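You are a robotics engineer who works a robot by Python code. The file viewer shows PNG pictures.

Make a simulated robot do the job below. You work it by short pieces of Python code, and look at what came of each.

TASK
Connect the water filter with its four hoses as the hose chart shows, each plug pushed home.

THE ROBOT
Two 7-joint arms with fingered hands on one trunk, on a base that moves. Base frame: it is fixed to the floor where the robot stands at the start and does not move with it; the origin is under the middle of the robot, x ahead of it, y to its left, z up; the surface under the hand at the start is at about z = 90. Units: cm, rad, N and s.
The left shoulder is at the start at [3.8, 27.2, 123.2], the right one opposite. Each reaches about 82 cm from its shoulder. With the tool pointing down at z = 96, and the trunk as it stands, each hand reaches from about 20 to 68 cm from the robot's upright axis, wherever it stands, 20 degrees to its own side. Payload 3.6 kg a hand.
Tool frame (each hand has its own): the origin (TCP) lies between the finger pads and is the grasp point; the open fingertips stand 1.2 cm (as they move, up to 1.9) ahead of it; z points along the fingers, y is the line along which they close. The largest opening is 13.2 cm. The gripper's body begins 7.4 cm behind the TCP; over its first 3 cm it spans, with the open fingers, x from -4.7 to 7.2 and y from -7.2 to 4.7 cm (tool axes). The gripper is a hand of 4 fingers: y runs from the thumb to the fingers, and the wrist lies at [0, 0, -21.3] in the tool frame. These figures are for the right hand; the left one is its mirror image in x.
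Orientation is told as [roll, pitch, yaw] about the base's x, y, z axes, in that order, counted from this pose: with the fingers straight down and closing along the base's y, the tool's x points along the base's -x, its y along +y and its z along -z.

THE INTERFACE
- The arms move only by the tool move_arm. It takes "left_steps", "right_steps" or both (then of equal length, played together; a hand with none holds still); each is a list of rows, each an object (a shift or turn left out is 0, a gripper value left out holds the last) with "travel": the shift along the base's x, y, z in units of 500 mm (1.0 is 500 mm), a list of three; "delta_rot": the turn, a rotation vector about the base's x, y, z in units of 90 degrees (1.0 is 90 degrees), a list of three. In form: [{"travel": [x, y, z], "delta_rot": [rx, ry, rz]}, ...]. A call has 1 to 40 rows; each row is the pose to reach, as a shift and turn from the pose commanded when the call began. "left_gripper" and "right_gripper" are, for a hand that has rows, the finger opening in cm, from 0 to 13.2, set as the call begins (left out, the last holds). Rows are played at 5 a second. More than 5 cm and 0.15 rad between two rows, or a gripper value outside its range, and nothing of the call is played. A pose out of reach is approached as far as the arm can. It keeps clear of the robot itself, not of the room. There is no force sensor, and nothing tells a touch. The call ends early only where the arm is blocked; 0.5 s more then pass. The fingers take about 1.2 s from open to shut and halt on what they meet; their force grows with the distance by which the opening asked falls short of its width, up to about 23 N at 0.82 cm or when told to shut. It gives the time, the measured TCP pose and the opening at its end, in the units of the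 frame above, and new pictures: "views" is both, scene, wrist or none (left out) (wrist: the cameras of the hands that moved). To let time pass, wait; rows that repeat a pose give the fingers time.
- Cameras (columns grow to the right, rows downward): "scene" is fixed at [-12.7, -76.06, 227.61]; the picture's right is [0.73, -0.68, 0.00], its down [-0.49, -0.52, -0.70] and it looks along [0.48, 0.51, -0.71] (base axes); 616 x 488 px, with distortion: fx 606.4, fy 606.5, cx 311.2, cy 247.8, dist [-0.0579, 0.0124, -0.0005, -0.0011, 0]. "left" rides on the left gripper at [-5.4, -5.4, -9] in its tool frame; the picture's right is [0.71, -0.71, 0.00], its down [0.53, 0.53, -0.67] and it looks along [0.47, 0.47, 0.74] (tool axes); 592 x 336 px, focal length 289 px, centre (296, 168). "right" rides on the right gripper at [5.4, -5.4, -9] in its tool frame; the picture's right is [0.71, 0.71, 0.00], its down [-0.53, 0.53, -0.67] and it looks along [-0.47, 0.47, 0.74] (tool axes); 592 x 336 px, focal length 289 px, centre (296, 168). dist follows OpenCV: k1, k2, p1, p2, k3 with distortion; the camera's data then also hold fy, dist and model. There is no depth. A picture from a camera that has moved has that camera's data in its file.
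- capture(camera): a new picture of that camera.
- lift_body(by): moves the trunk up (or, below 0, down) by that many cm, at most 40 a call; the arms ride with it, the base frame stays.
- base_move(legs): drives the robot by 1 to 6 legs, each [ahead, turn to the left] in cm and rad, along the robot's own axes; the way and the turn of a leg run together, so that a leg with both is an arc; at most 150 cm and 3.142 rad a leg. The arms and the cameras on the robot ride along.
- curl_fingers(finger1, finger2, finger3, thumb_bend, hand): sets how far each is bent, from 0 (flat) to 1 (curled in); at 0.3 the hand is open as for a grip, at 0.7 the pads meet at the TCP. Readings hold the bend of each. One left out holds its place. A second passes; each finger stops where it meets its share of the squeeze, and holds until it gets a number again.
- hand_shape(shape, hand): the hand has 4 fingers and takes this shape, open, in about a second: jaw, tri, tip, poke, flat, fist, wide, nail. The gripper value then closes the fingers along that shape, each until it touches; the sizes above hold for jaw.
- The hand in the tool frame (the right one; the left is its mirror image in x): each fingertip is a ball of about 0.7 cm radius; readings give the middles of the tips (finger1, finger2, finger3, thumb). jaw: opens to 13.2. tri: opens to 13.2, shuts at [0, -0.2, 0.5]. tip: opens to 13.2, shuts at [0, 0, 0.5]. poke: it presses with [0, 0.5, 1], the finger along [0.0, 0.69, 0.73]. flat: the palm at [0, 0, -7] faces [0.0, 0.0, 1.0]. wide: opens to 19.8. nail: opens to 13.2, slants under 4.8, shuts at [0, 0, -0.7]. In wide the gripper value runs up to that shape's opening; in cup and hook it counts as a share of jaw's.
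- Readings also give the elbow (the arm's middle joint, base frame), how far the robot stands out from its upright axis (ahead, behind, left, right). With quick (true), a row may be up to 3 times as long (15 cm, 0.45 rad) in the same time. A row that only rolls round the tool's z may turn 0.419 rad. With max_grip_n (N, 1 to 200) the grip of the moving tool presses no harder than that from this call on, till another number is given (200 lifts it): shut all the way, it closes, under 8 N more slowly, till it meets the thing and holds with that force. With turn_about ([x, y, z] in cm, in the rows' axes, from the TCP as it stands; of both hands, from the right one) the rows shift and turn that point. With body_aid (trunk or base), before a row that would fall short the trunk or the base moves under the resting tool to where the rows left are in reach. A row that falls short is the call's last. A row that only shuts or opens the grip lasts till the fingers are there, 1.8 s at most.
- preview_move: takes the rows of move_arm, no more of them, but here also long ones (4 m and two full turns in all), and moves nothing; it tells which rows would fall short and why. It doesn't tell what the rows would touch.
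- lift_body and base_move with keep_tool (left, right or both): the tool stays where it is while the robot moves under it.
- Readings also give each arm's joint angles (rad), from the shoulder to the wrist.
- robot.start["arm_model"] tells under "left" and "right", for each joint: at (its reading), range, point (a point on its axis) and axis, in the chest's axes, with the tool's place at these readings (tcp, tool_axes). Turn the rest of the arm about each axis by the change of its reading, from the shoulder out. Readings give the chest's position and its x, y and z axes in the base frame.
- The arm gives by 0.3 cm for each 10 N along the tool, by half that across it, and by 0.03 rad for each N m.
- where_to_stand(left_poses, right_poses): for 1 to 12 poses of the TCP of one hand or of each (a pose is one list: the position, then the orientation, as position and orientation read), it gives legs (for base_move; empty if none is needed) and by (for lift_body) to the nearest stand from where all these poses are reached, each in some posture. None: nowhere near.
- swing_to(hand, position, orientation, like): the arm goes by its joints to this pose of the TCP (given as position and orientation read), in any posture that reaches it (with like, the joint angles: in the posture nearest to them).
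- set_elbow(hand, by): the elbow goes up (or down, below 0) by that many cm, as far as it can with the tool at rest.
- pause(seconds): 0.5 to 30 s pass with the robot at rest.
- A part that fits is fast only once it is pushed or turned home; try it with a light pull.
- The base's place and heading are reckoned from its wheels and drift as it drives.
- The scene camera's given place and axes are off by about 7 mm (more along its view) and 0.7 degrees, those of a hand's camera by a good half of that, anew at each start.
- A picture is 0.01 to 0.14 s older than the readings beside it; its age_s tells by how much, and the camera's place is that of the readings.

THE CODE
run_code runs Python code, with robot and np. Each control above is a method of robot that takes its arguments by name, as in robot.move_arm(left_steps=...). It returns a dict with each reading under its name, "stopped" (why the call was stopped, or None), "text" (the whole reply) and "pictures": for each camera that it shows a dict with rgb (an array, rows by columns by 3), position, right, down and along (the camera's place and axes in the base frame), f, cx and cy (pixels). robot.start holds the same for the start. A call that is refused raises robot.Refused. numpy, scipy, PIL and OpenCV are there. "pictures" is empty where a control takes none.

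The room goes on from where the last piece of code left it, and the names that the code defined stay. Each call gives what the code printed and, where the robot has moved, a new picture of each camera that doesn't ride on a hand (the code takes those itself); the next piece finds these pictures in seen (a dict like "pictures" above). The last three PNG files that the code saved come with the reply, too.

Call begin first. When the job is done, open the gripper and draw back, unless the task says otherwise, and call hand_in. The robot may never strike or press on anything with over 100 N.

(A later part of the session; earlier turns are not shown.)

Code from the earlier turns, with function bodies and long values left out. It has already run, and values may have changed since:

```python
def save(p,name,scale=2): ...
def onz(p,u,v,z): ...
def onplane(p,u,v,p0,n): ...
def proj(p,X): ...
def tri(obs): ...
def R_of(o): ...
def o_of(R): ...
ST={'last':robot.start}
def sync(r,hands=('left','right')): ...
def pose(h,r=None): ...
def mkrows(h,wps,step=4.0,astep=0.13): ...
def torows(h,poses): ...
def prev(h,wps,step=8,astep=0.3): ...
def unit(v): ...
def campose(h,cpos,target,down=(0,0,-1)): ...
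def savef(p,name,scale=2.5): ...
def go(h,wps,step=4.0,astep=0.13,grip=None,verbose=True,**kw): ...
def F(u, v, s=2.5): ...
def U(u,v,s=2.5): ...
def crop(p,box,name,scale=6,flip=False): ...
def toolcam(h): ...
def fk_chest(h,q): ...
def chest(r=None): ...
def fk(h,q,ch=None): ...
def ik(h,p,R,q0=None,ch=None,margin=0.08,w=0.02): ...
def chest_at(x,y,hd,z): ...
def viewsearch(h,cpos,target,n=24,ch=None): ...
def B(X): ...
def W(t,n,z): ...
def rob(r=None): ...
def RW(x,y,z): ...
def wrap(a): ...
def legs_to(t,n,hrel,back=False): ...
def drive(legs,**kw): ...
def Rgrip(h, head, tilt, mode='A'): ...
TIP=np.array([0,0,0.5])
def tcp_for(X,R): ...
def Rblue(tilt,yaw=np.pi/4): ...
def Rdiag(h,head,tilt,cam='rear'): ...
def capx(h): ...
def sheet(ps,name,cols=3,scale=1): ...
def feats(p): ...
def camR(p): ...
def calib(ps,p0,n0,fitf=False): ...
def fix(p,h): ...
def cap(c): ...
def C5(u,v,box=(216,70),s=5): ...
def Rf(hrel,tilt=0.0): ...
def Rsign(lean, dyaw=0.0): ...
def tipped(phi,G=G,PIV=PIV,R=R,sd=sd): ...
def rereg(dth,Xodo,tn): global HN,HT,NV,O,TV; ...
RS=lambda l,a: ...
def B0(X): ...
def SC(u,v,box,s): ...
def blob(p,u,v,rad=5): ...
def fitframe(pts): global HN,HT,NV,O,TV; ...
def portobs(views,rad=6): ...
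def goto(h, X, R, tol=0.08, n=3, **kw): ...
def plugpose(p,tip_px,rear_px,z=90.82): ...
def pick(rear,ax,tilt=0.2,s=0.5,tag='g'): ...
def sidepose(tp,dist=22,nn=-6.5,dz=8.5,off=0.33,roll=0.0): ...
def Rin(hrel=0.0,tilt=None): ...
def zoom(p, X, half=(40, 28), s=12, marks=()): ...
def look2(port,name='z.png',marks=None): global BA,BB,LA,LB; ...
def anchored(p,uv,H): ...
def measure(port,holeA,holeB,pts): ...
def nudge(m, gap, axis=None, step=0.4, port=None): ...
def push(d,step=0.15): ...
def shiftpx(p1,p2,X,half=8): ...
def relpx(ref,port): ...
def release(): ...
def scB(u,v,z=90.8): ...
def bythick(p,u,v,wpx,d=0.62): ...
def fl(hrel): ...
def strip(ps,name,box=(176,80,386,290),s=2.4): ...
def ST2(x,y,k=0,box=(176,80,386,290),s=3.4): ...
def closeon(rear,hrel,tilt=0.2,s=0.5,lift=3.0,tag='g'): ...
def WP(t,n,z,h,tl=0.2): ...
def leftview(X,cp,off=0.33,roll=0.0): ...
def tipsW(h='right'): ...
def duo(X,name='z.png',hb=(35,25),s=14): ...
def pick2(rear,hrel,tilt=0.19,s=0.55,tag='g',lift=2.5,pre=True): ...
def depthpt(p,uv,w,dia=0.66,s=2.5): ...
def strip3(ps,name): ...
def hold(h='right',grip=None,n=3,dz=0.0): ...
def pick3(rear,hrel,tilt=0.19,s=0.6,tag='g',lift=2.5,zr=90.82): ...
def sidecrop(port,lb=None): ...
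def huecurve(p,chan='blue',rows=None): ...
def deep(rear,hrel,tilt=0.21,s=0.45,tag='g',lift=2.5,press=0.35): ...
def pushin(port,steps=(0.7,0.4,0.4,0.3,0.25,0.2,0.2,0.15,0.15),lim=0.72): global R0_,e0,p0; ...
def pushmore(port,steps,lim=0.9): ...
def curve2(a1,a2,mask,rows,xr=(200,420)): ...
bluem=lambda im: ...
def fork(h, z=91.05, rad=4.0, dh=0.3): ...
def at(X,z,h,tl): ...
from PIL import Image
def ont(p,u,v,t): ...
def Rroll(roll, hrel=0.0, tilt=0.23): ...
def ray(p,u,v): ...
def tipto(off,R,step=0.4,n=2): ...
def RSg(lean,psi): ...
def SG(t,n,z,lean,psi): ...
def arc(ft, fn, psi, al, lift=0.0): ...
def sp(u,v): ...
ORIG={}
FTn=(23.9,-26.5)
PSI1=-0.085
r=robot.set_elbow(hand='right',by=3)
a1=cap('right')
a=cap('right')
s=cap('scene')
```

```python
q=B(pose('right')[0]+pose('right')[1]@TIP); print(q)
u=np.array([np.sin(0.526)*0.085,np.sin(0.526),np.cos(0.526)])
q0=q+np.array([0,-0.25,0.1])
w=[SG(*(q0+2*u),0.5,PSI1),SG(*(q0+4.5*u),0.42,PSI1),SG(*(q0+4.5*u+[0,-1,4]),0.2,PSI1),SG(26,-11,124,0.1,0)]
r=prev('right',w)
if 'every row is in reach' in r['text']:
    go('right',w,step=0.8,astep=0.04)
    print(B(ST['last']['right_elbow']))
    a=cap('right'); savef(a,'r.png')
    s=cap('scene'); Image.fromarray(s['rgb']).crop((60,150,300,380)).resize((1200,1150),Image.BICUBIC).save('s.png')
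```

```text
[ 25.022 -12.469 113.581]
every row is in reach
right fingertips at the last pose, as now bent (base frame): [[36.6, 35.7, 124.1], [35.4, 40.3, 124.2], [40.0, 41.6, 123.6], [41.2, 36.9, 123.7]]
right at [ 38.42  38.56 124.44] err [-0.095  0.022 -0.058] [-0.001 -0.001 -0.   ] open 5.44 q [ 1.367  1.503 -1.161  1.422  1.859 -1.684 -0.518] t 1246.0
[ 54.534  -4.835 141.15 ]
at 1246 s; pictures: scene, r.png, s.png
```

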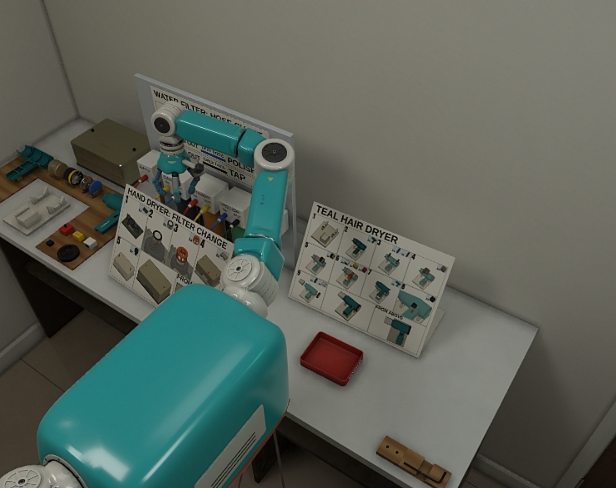

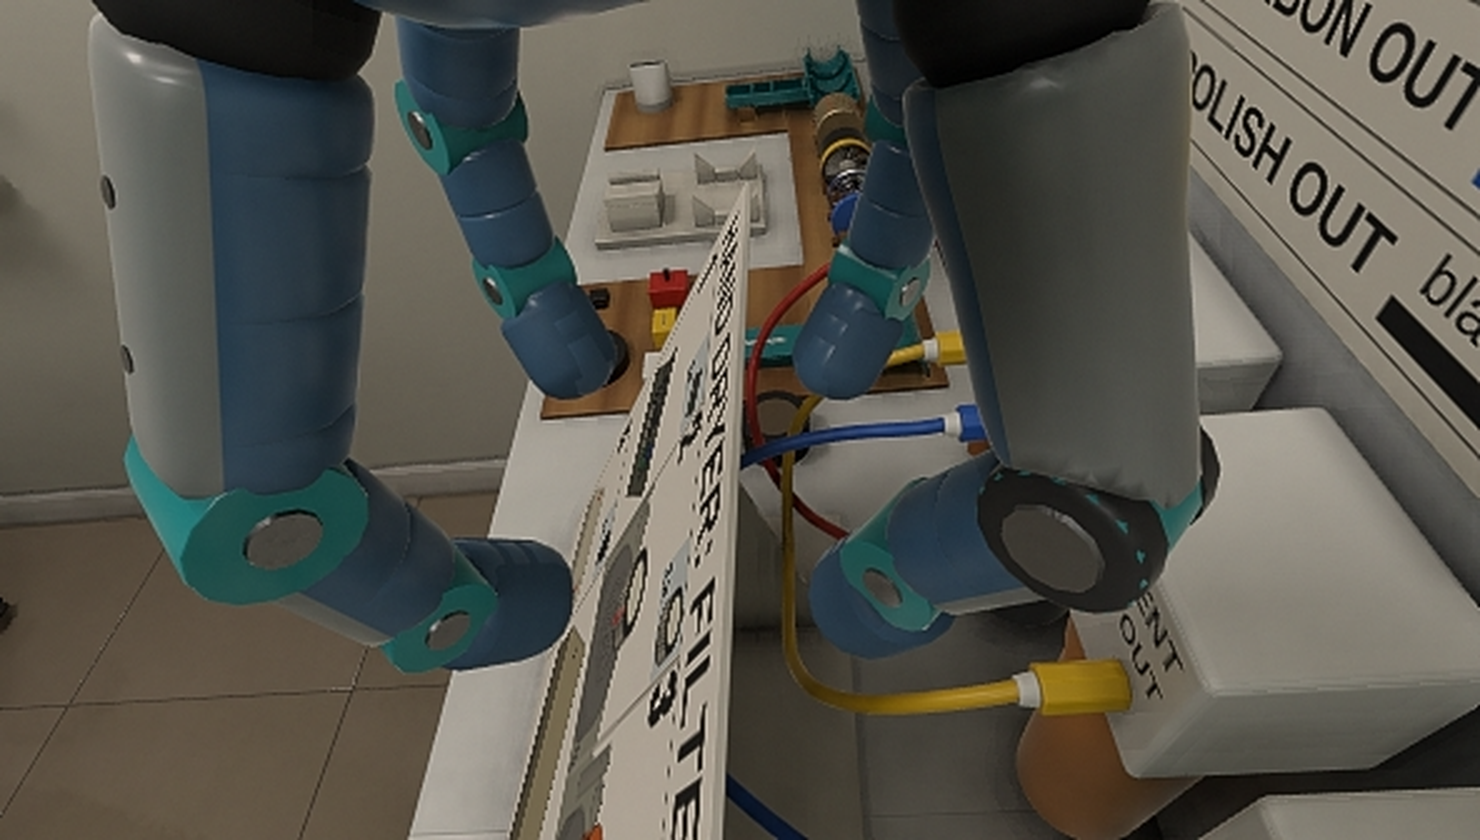

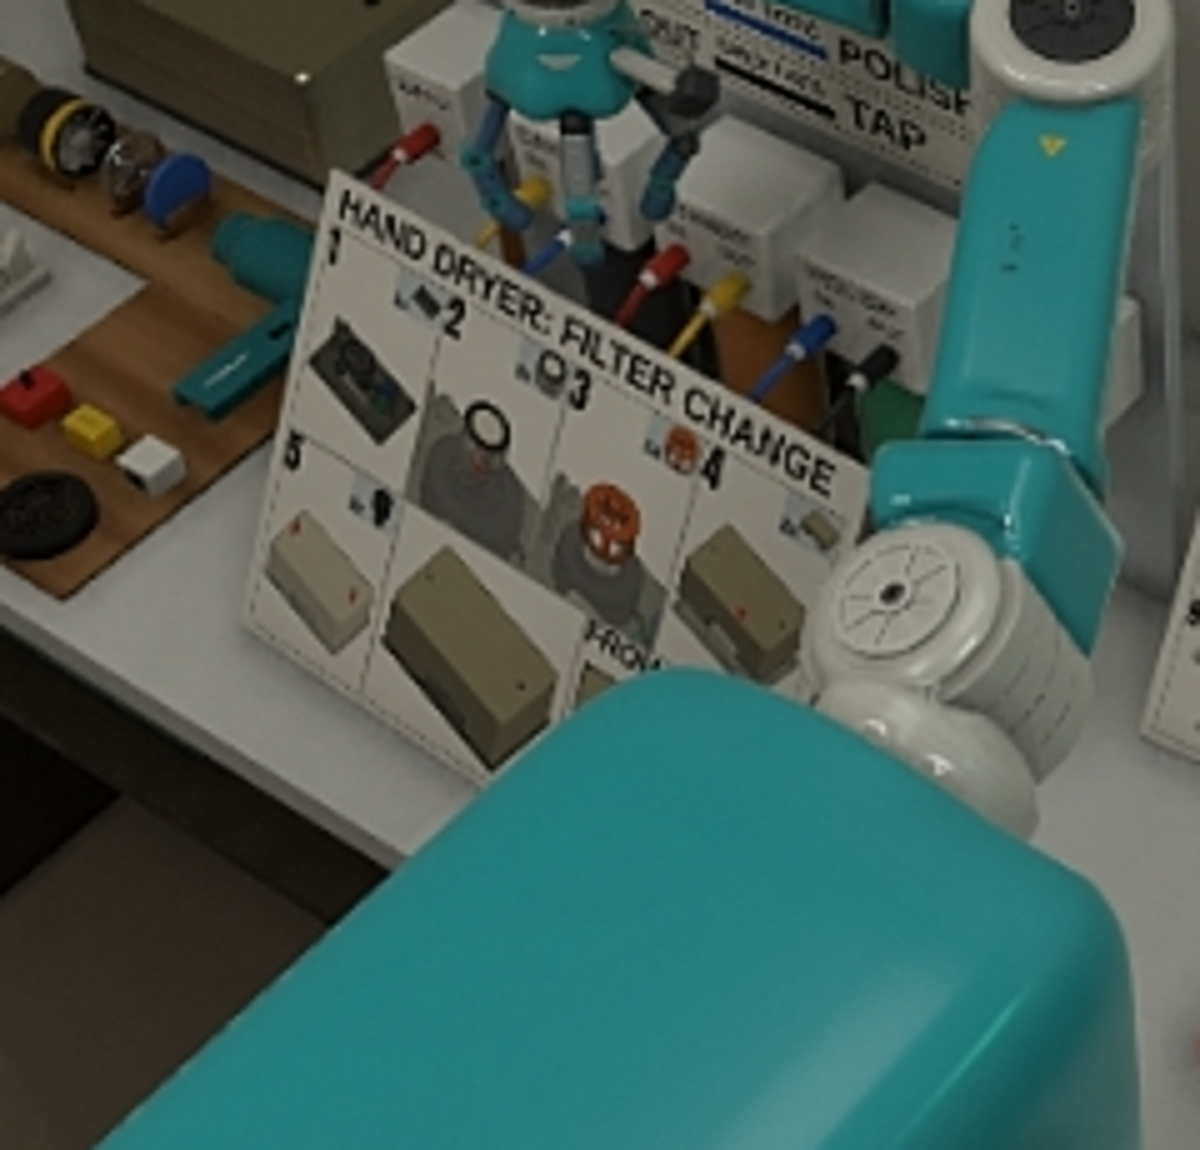

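```python
for nm_,uv,z in [('FL',(243,624),90.3),('TL',(332,169),116.2),('TR',(874,472),116.2)]:
    x=scB(*sp(*uv),z); print(nm_,x.round(2),(x-ORIG[nm_]).round(2))
w=[WP(22,-8,123,0.6,0.0),WP(7,-7.5,121,0,0.0)]
r=prev('right',w+[WP(38,-7.5,121,0,0.0)])
if 'every row is in reach' in r['text']:
    go('right',w,step=2,grip=9); c1=cap('right'); savef(c1,'r1.png'); print(B(ST['last']['right_elbow']))
    go('right',[WP(22.8,-7.5,121,0,0.0)],step=2); c2=cap('right'); savef(c2,'r2.png'); print(B(ST['last']['right_elbow']))
    go('right',[WP(35,-9,121,-0.25,0.0)],step=2); c3=cap('right'); savef(c3,'r3.png'); print(B(ST['last']['right_elbow']))
```

```text
FL [  3.88 -25.85  90.3 ] [-0.05 -3.45  0.  ]
TL [  4.22 -11.04 116.2 ] [-1.95 -3.38  0.  ]
TR [ 46.01 -12.87 116.2 ] [-0.71 -1.27  0.  ]
right hand would fall short: row 6, 7 (row 6: the arm is stretched; short by 6.6 cm and 0.262 rad; another posture of the arm reaches the last pose; with body_aid the robot looks for a place from which the rows are in reach)
right fingertips at the last pose, as now bent (base frame): [[41.8, 29.6, 120.8], [46.4, 30.8, 121.0], [47.7, 26.2, 120.9], [43.0, 25.0, 121.0]]
at 1246 s; pictures: scene
```

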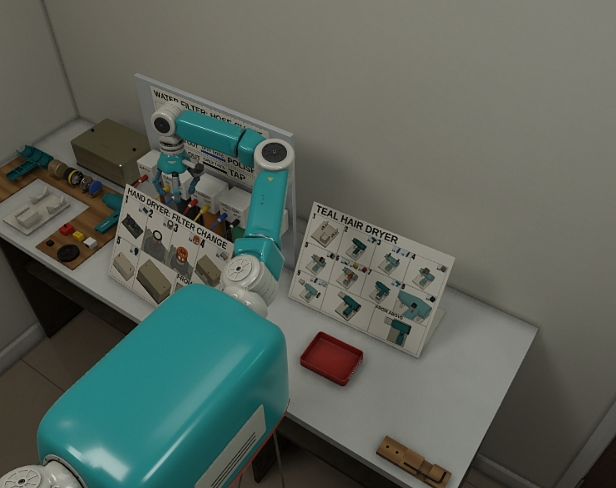

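```python
w=[WP(20,-6.5,124,np.pi/2,0.1)]
w2=[WP(34,-7.5,125,np.pi/2,0.0)]
w3=[WP(38,-14,126,np.pi/2,0.0),WP(50,-15,126,np.pi/2-0.35,0.0)]
r=prev('right',w+w2+w3)
if 'every row is in reach' in r['text']:
    go('right',w,step=2,grip=5.5); c1=cap('right'); savef(c1,'r1.png'); print(B(ST['last']['right_elbow']))
    go('right',w2,step=2); c2=cap('right'); savef(c2,'r2.png'); print(B(ST['last']['right_elbow']))
    go('right',w3,step=2); c3=cap('right'); savef(c3,'r3.png'); print(B(ST['last']['right_elbow']))
```

```text
every row is in reach
right fingertips at the last pose, as now bent (base frame): [[37.9, 12.2, 125.8], [38.3, 17.0, 126.0], [43.1, 16.6, 125.9], [42.7, 11.8, 126.0]]
right at [ 40.94  45.42 124.44] err [-0.364 -0.005 -0.058] [ 0.001 -0.005  0.006] open 5.45 q [ 1.405  1.367 -1.173  1.145  1.681 -1.644 -0.684] t 1247.3
[ 50.416  -6.492 140.66 ]
right at [ 43.65  31.68 125.3 ] err [-0.237  0.001 -0.2  ] [ 0.002 -0.004  0.003] open 5.45 q [ 1.278  1.775 -1.103  1.719  1.859 -1.672 -0.503] t 1249.5
[ 62.165  -2.593 143.36 ]
right at [ 40.37  14.43 126.38] err [-0.336  0.132 -0.12 ] [-0.    -0.003  0.006] open 5.45 q [ 1.424  2.241 -1.147  2.372  2.08  -1.592  0.054] t 1252.3
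[ 76.365  -3.724 146.18 ]
at 1252 s; pictures: scene, r1.png, r2.png, r3.png
```

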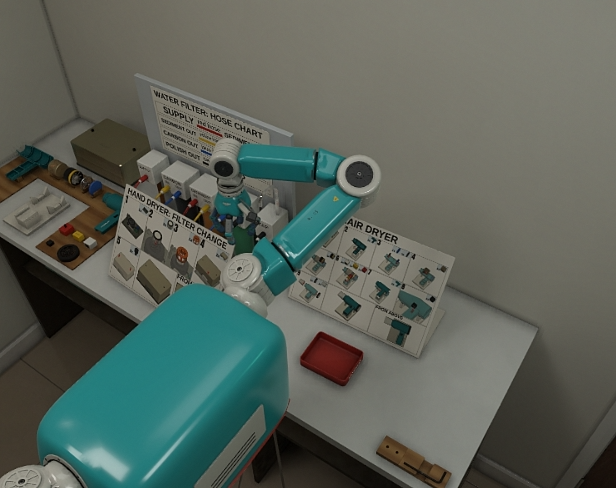

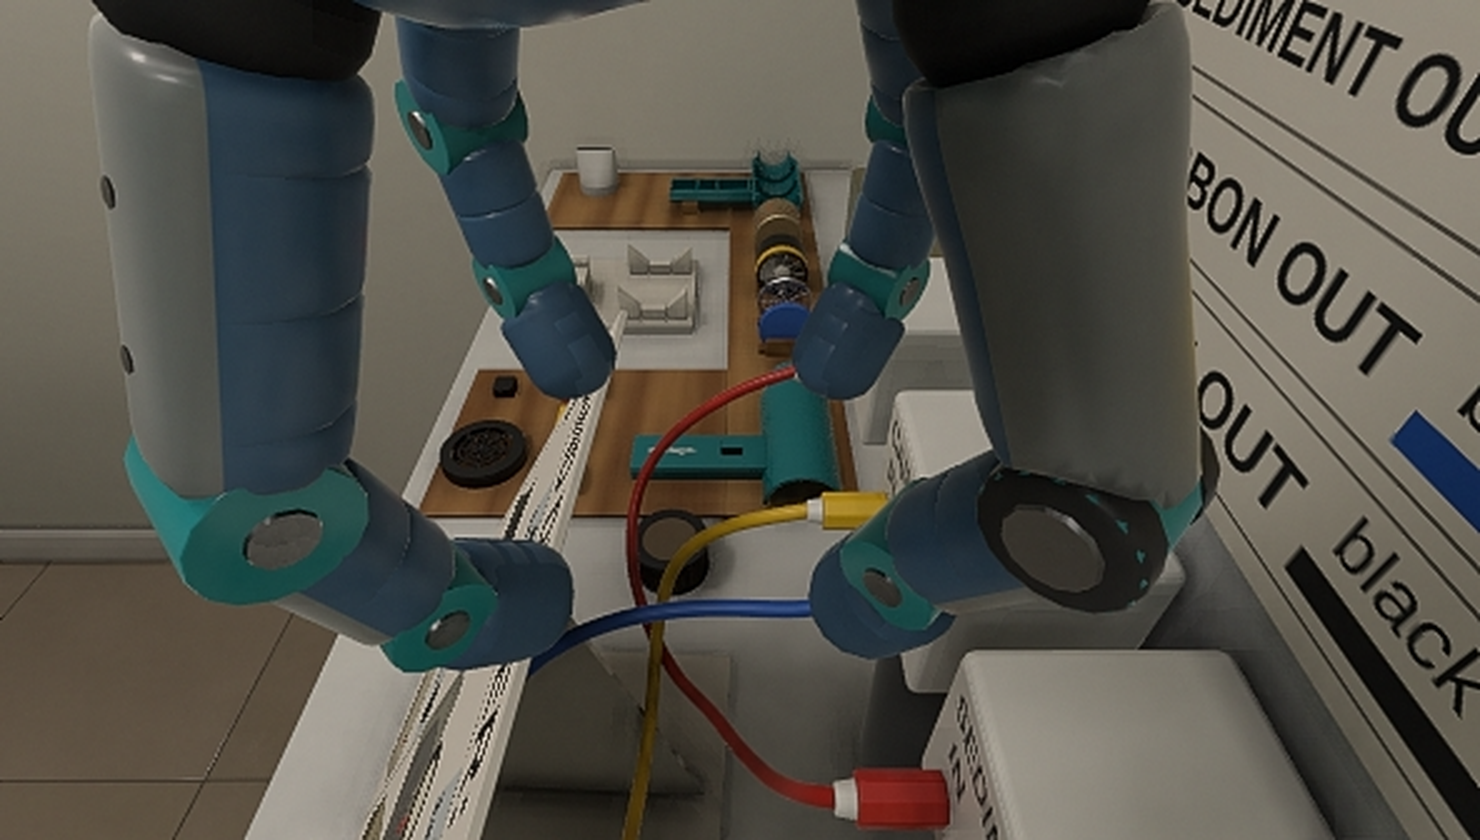

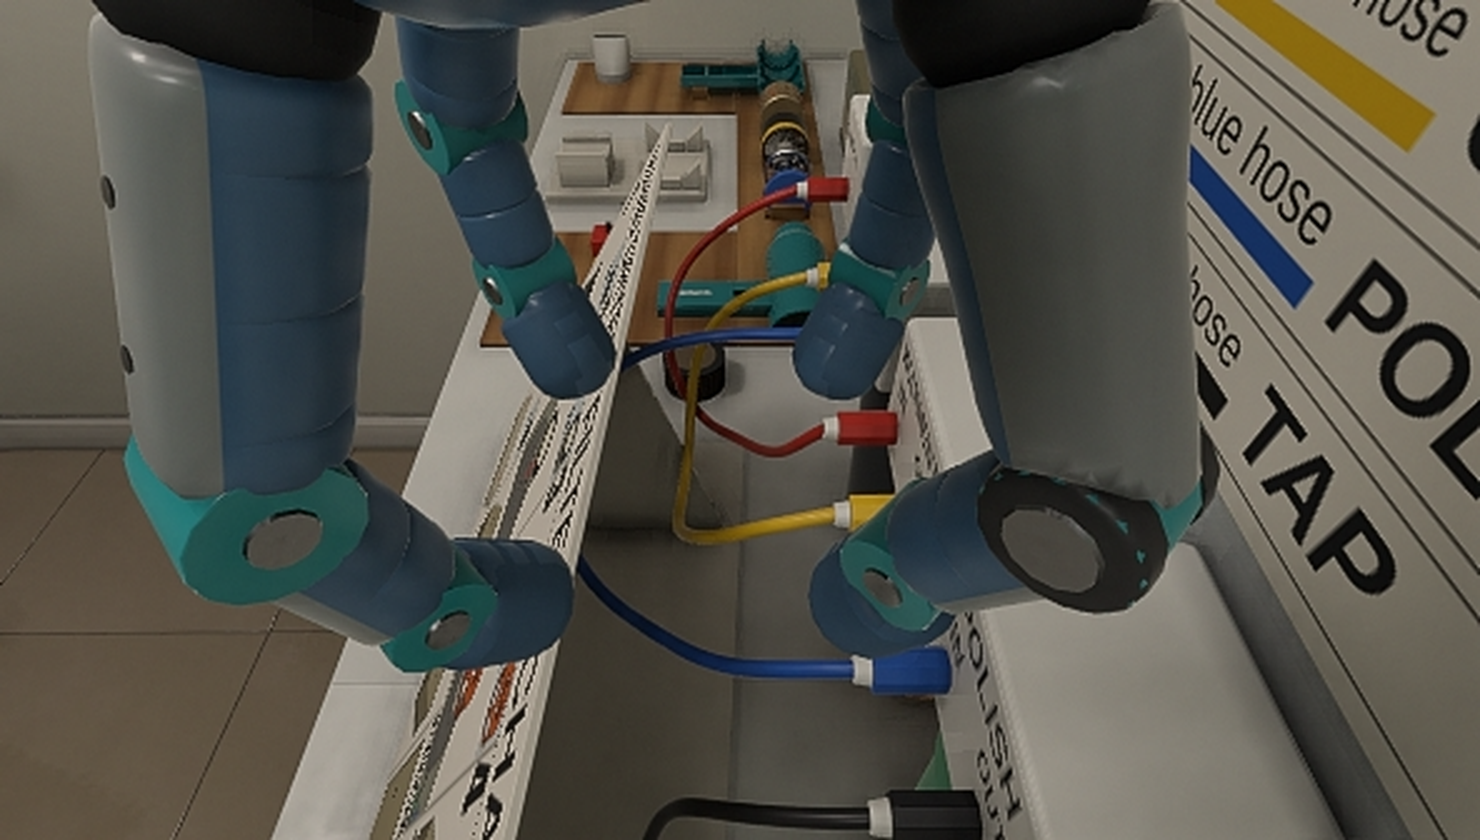

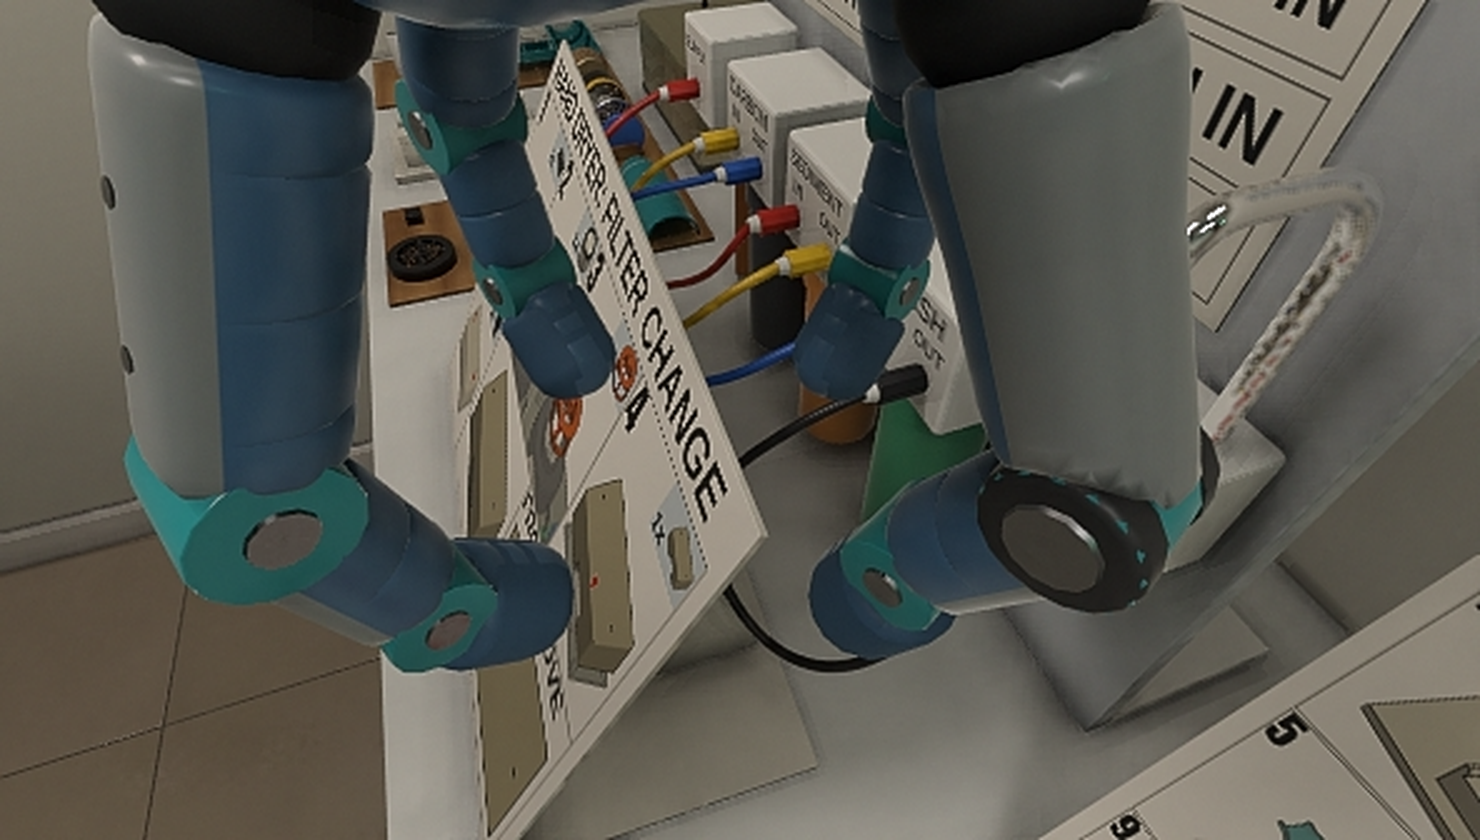

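```python
w=[WP(49,-16,126,np.pi/2-0.8,0.0)]
r=prev('right',w)
if 'every row is in reach' in r['text']:
    go('right',w,step=2,grip=10); c3=cap('right'); savef(c3,'r3.png'); print(B(ST['last']['right_elbow']))
```

```text
every row is in reach
right fingertips at the last pose, as now bent (base frame): [[36.0, 14.3, 125.8], [38.5, 18.4, 126.0], [42.6, 15.9, 125.9], [40.1, 11.8, 126.0]]
right at [ 39.3   15.07 126.5 ] err [-0.184  0.06   0.   ] [-0.005 -0.003  0.005] open 9.96 q [ 1.36   2.19  -1.075  2.363  2.091 -1.583  0.548] t 1253.7
[ 74.735  -3.708 146.25 ]
at 1254 s; pictures: scene, r3.png
```

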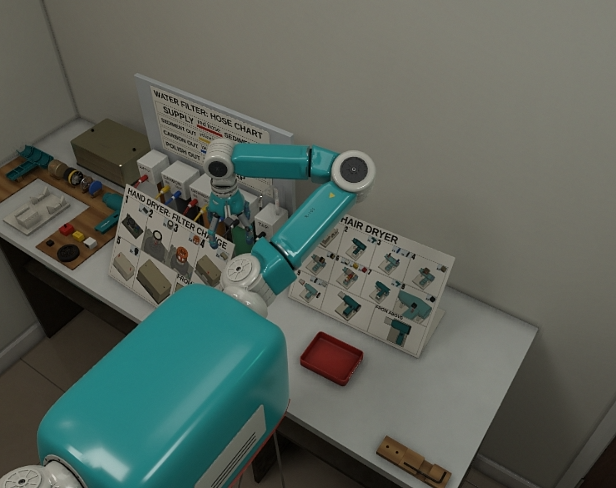

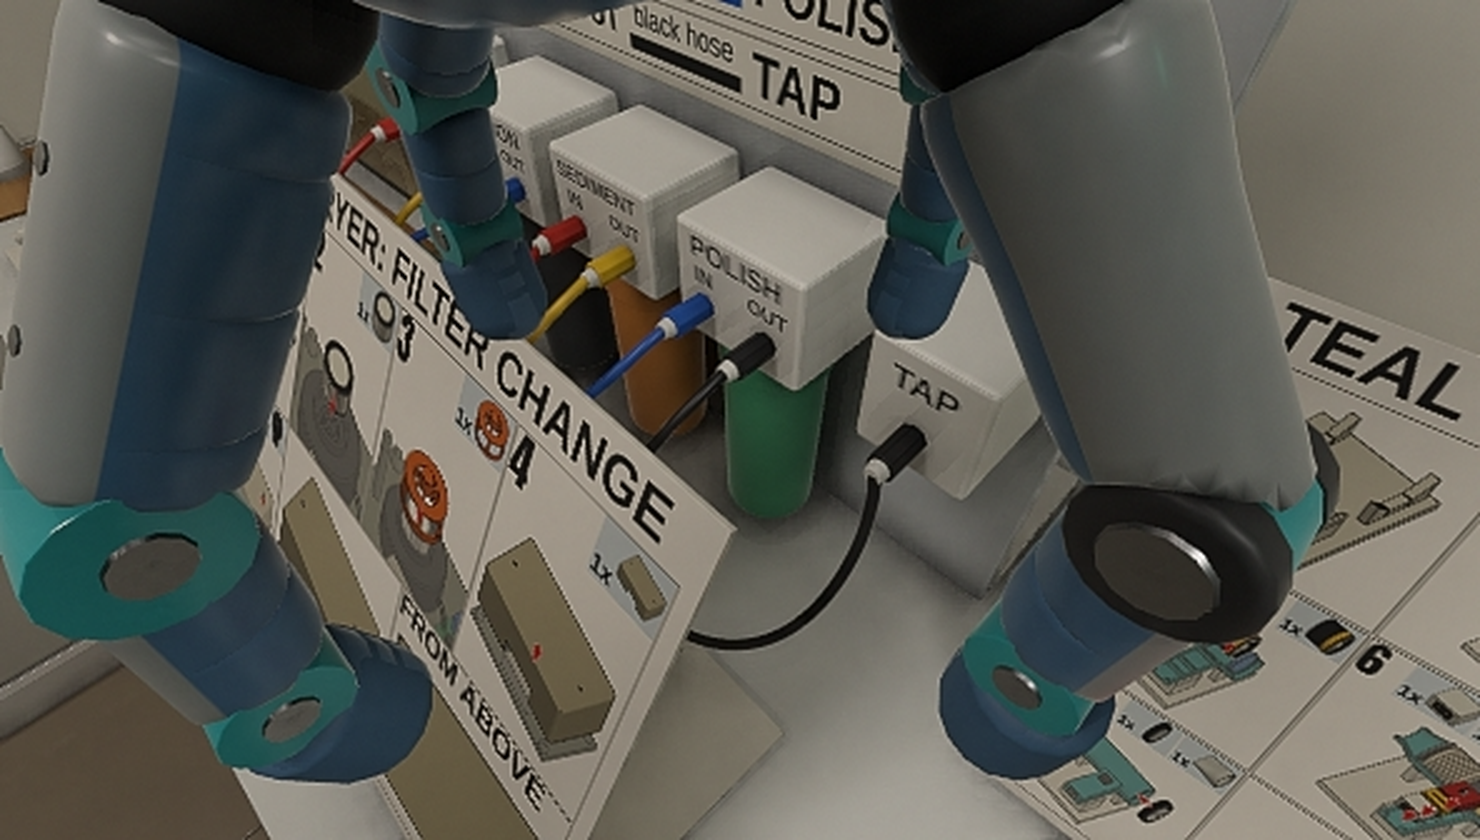

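```python
w=[WP(33,-28,129,np.pi/2-0.3,0.0)]
r=prev('right',w)
if 'every row is in reach' in r['text']:
    go('right',w,step=2,grip=10)
hold('left',grip=10,n=4)
drive([[-25,0.12],[-55,0]])
robot.pause(seconds=5)
s=cap('scene')
A=robot.start['pictures']['scene']['rgb']
Image.fromarray(np.vstack([A[90:488],s['rgb'][90:488]])).resize((1232,1592),Image.BICUBIC).save('cmp.png')
Image.fromarray(s['rgb']).crop((60,150,300,380)).resize((1200,1150),Image.BICUBIC).save('s.png')
```

```text
every row is in reach
right fingertips at the last pose, as now bent (base frame): [[19.4, 23.7, 128.9], [19.8, 31.7, 129.0], [27.8, 31.4, 129.0], [27.5, 23.3, 129.0]]
right at [ 23.47  27.46 129.32] err [-0.338  0.03  -0.18 ] [ 0.001 -0.006  0.004] open 9.96 q [ 1.489  1.372 -0.981  1.936  1.92  -1.831  0.482] t 1256.4
stopped None robot B [151.719 -50.788] hrel 1.704 t 1263.8 [49.5, 25.0, 61.3, 59.3]
at 1269 s; pictures: scene, cmp.png, s.png
```

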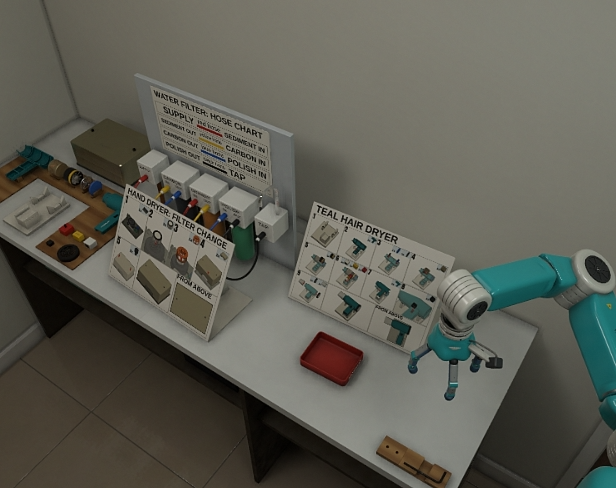

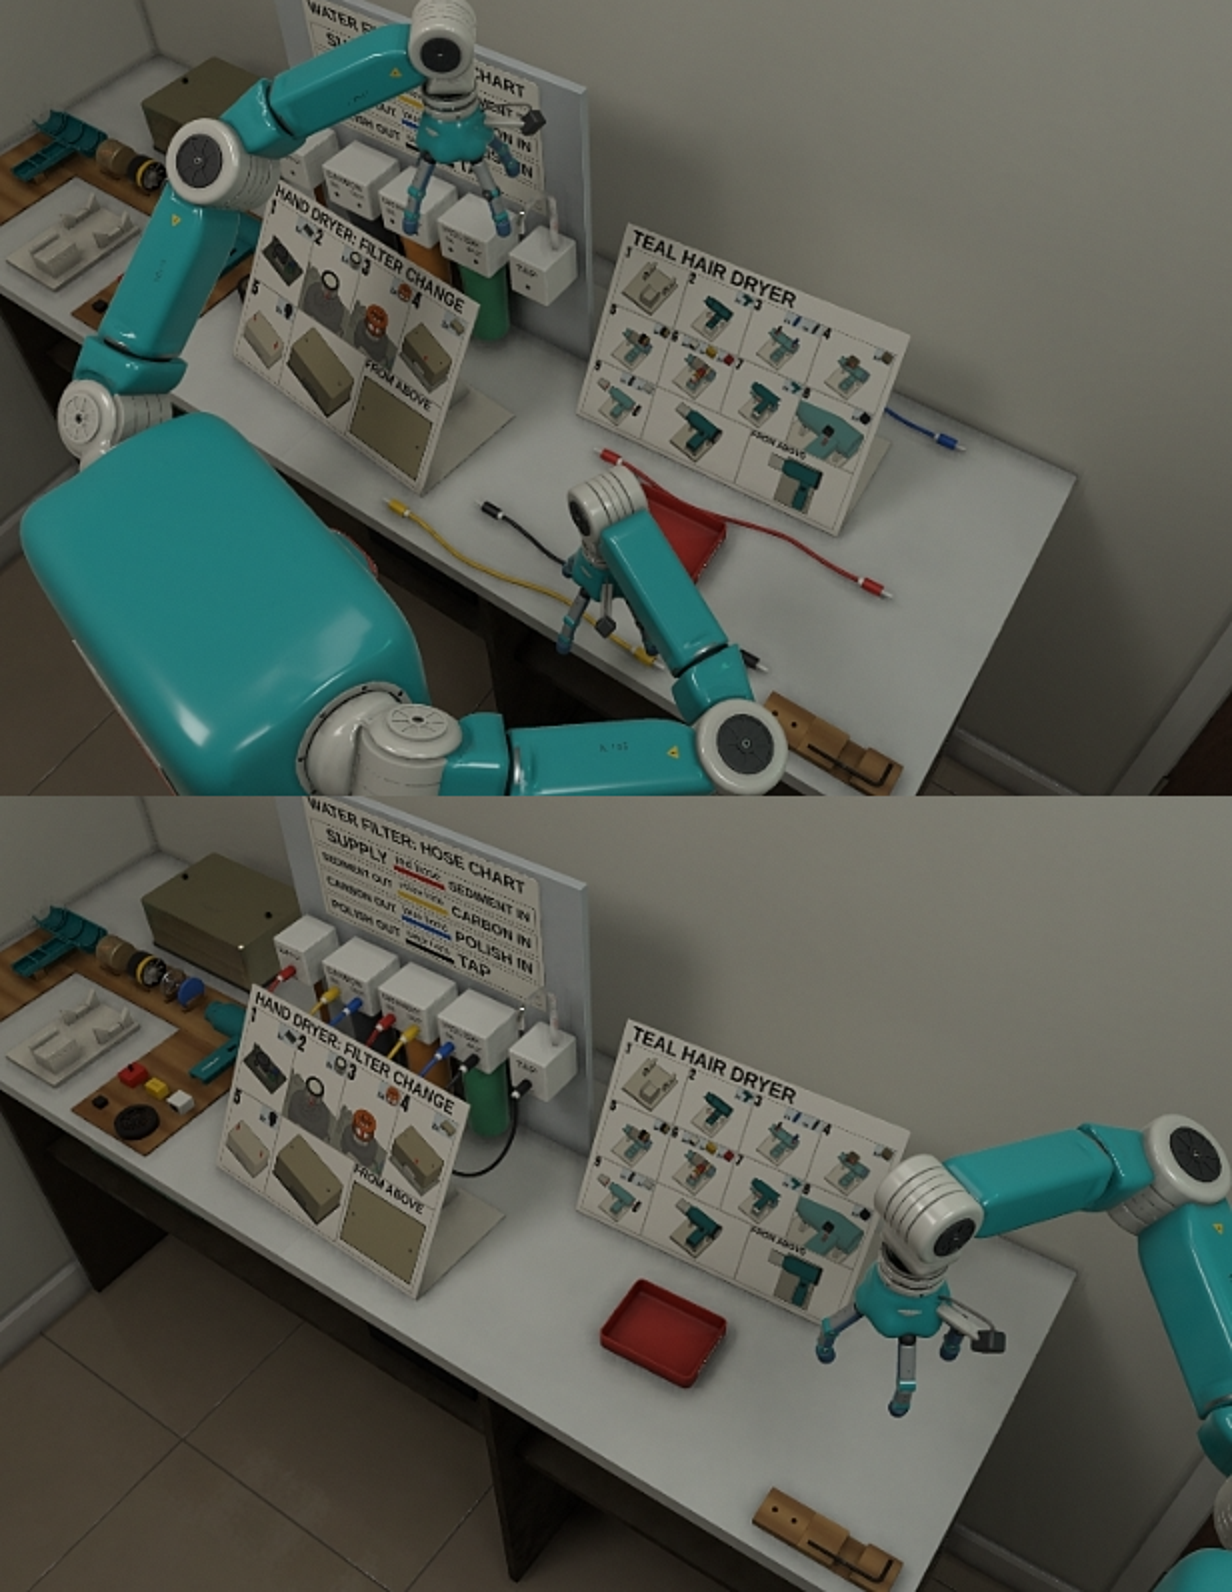

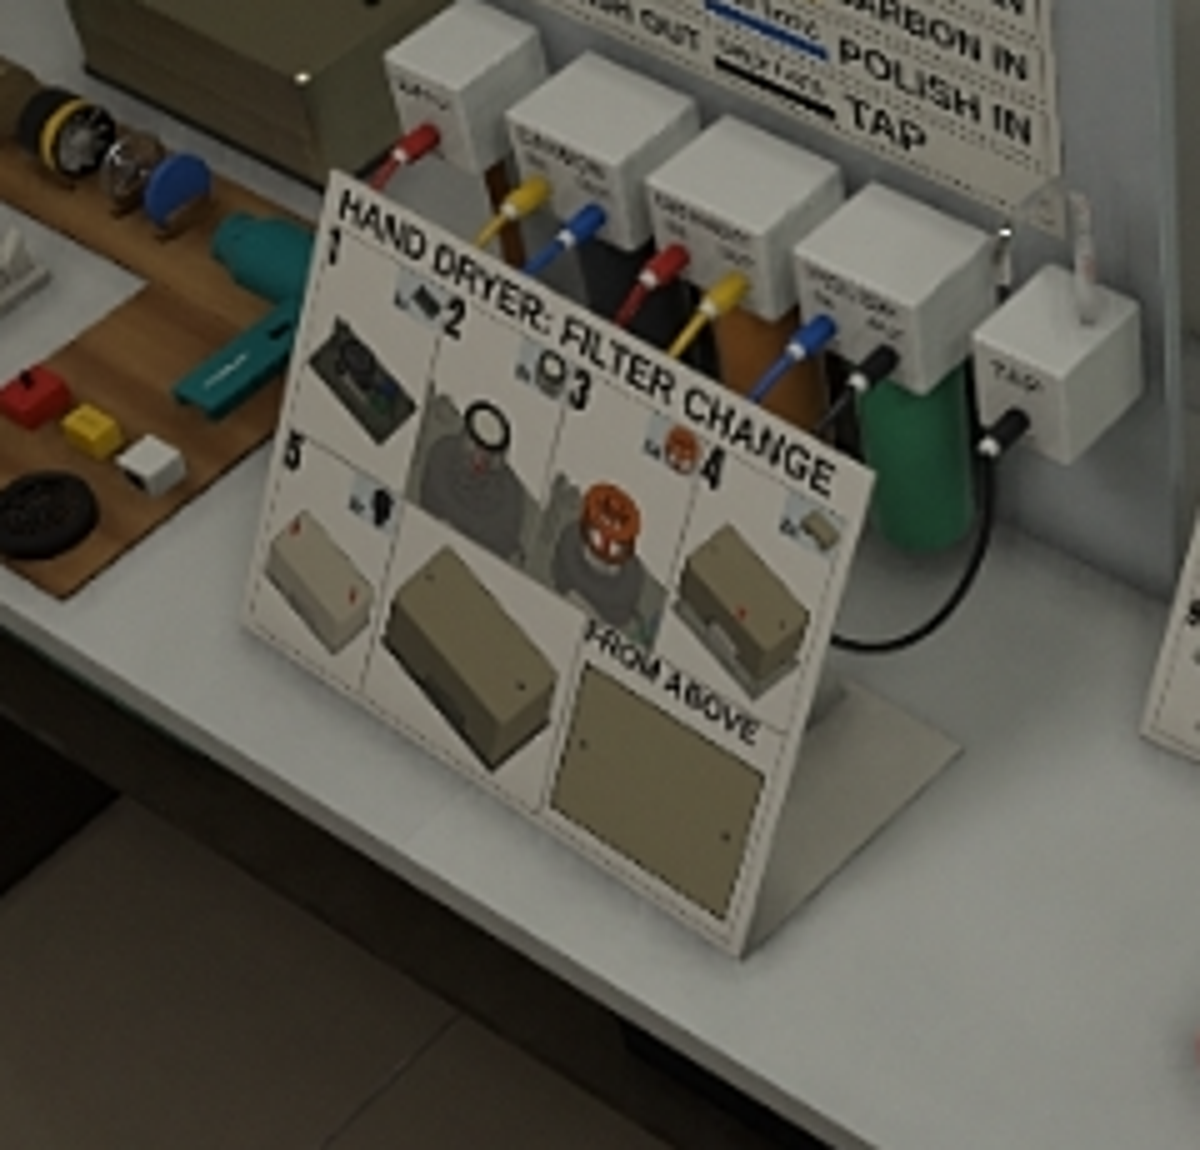

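Request:
hand_in()

```text
Handed in.
```

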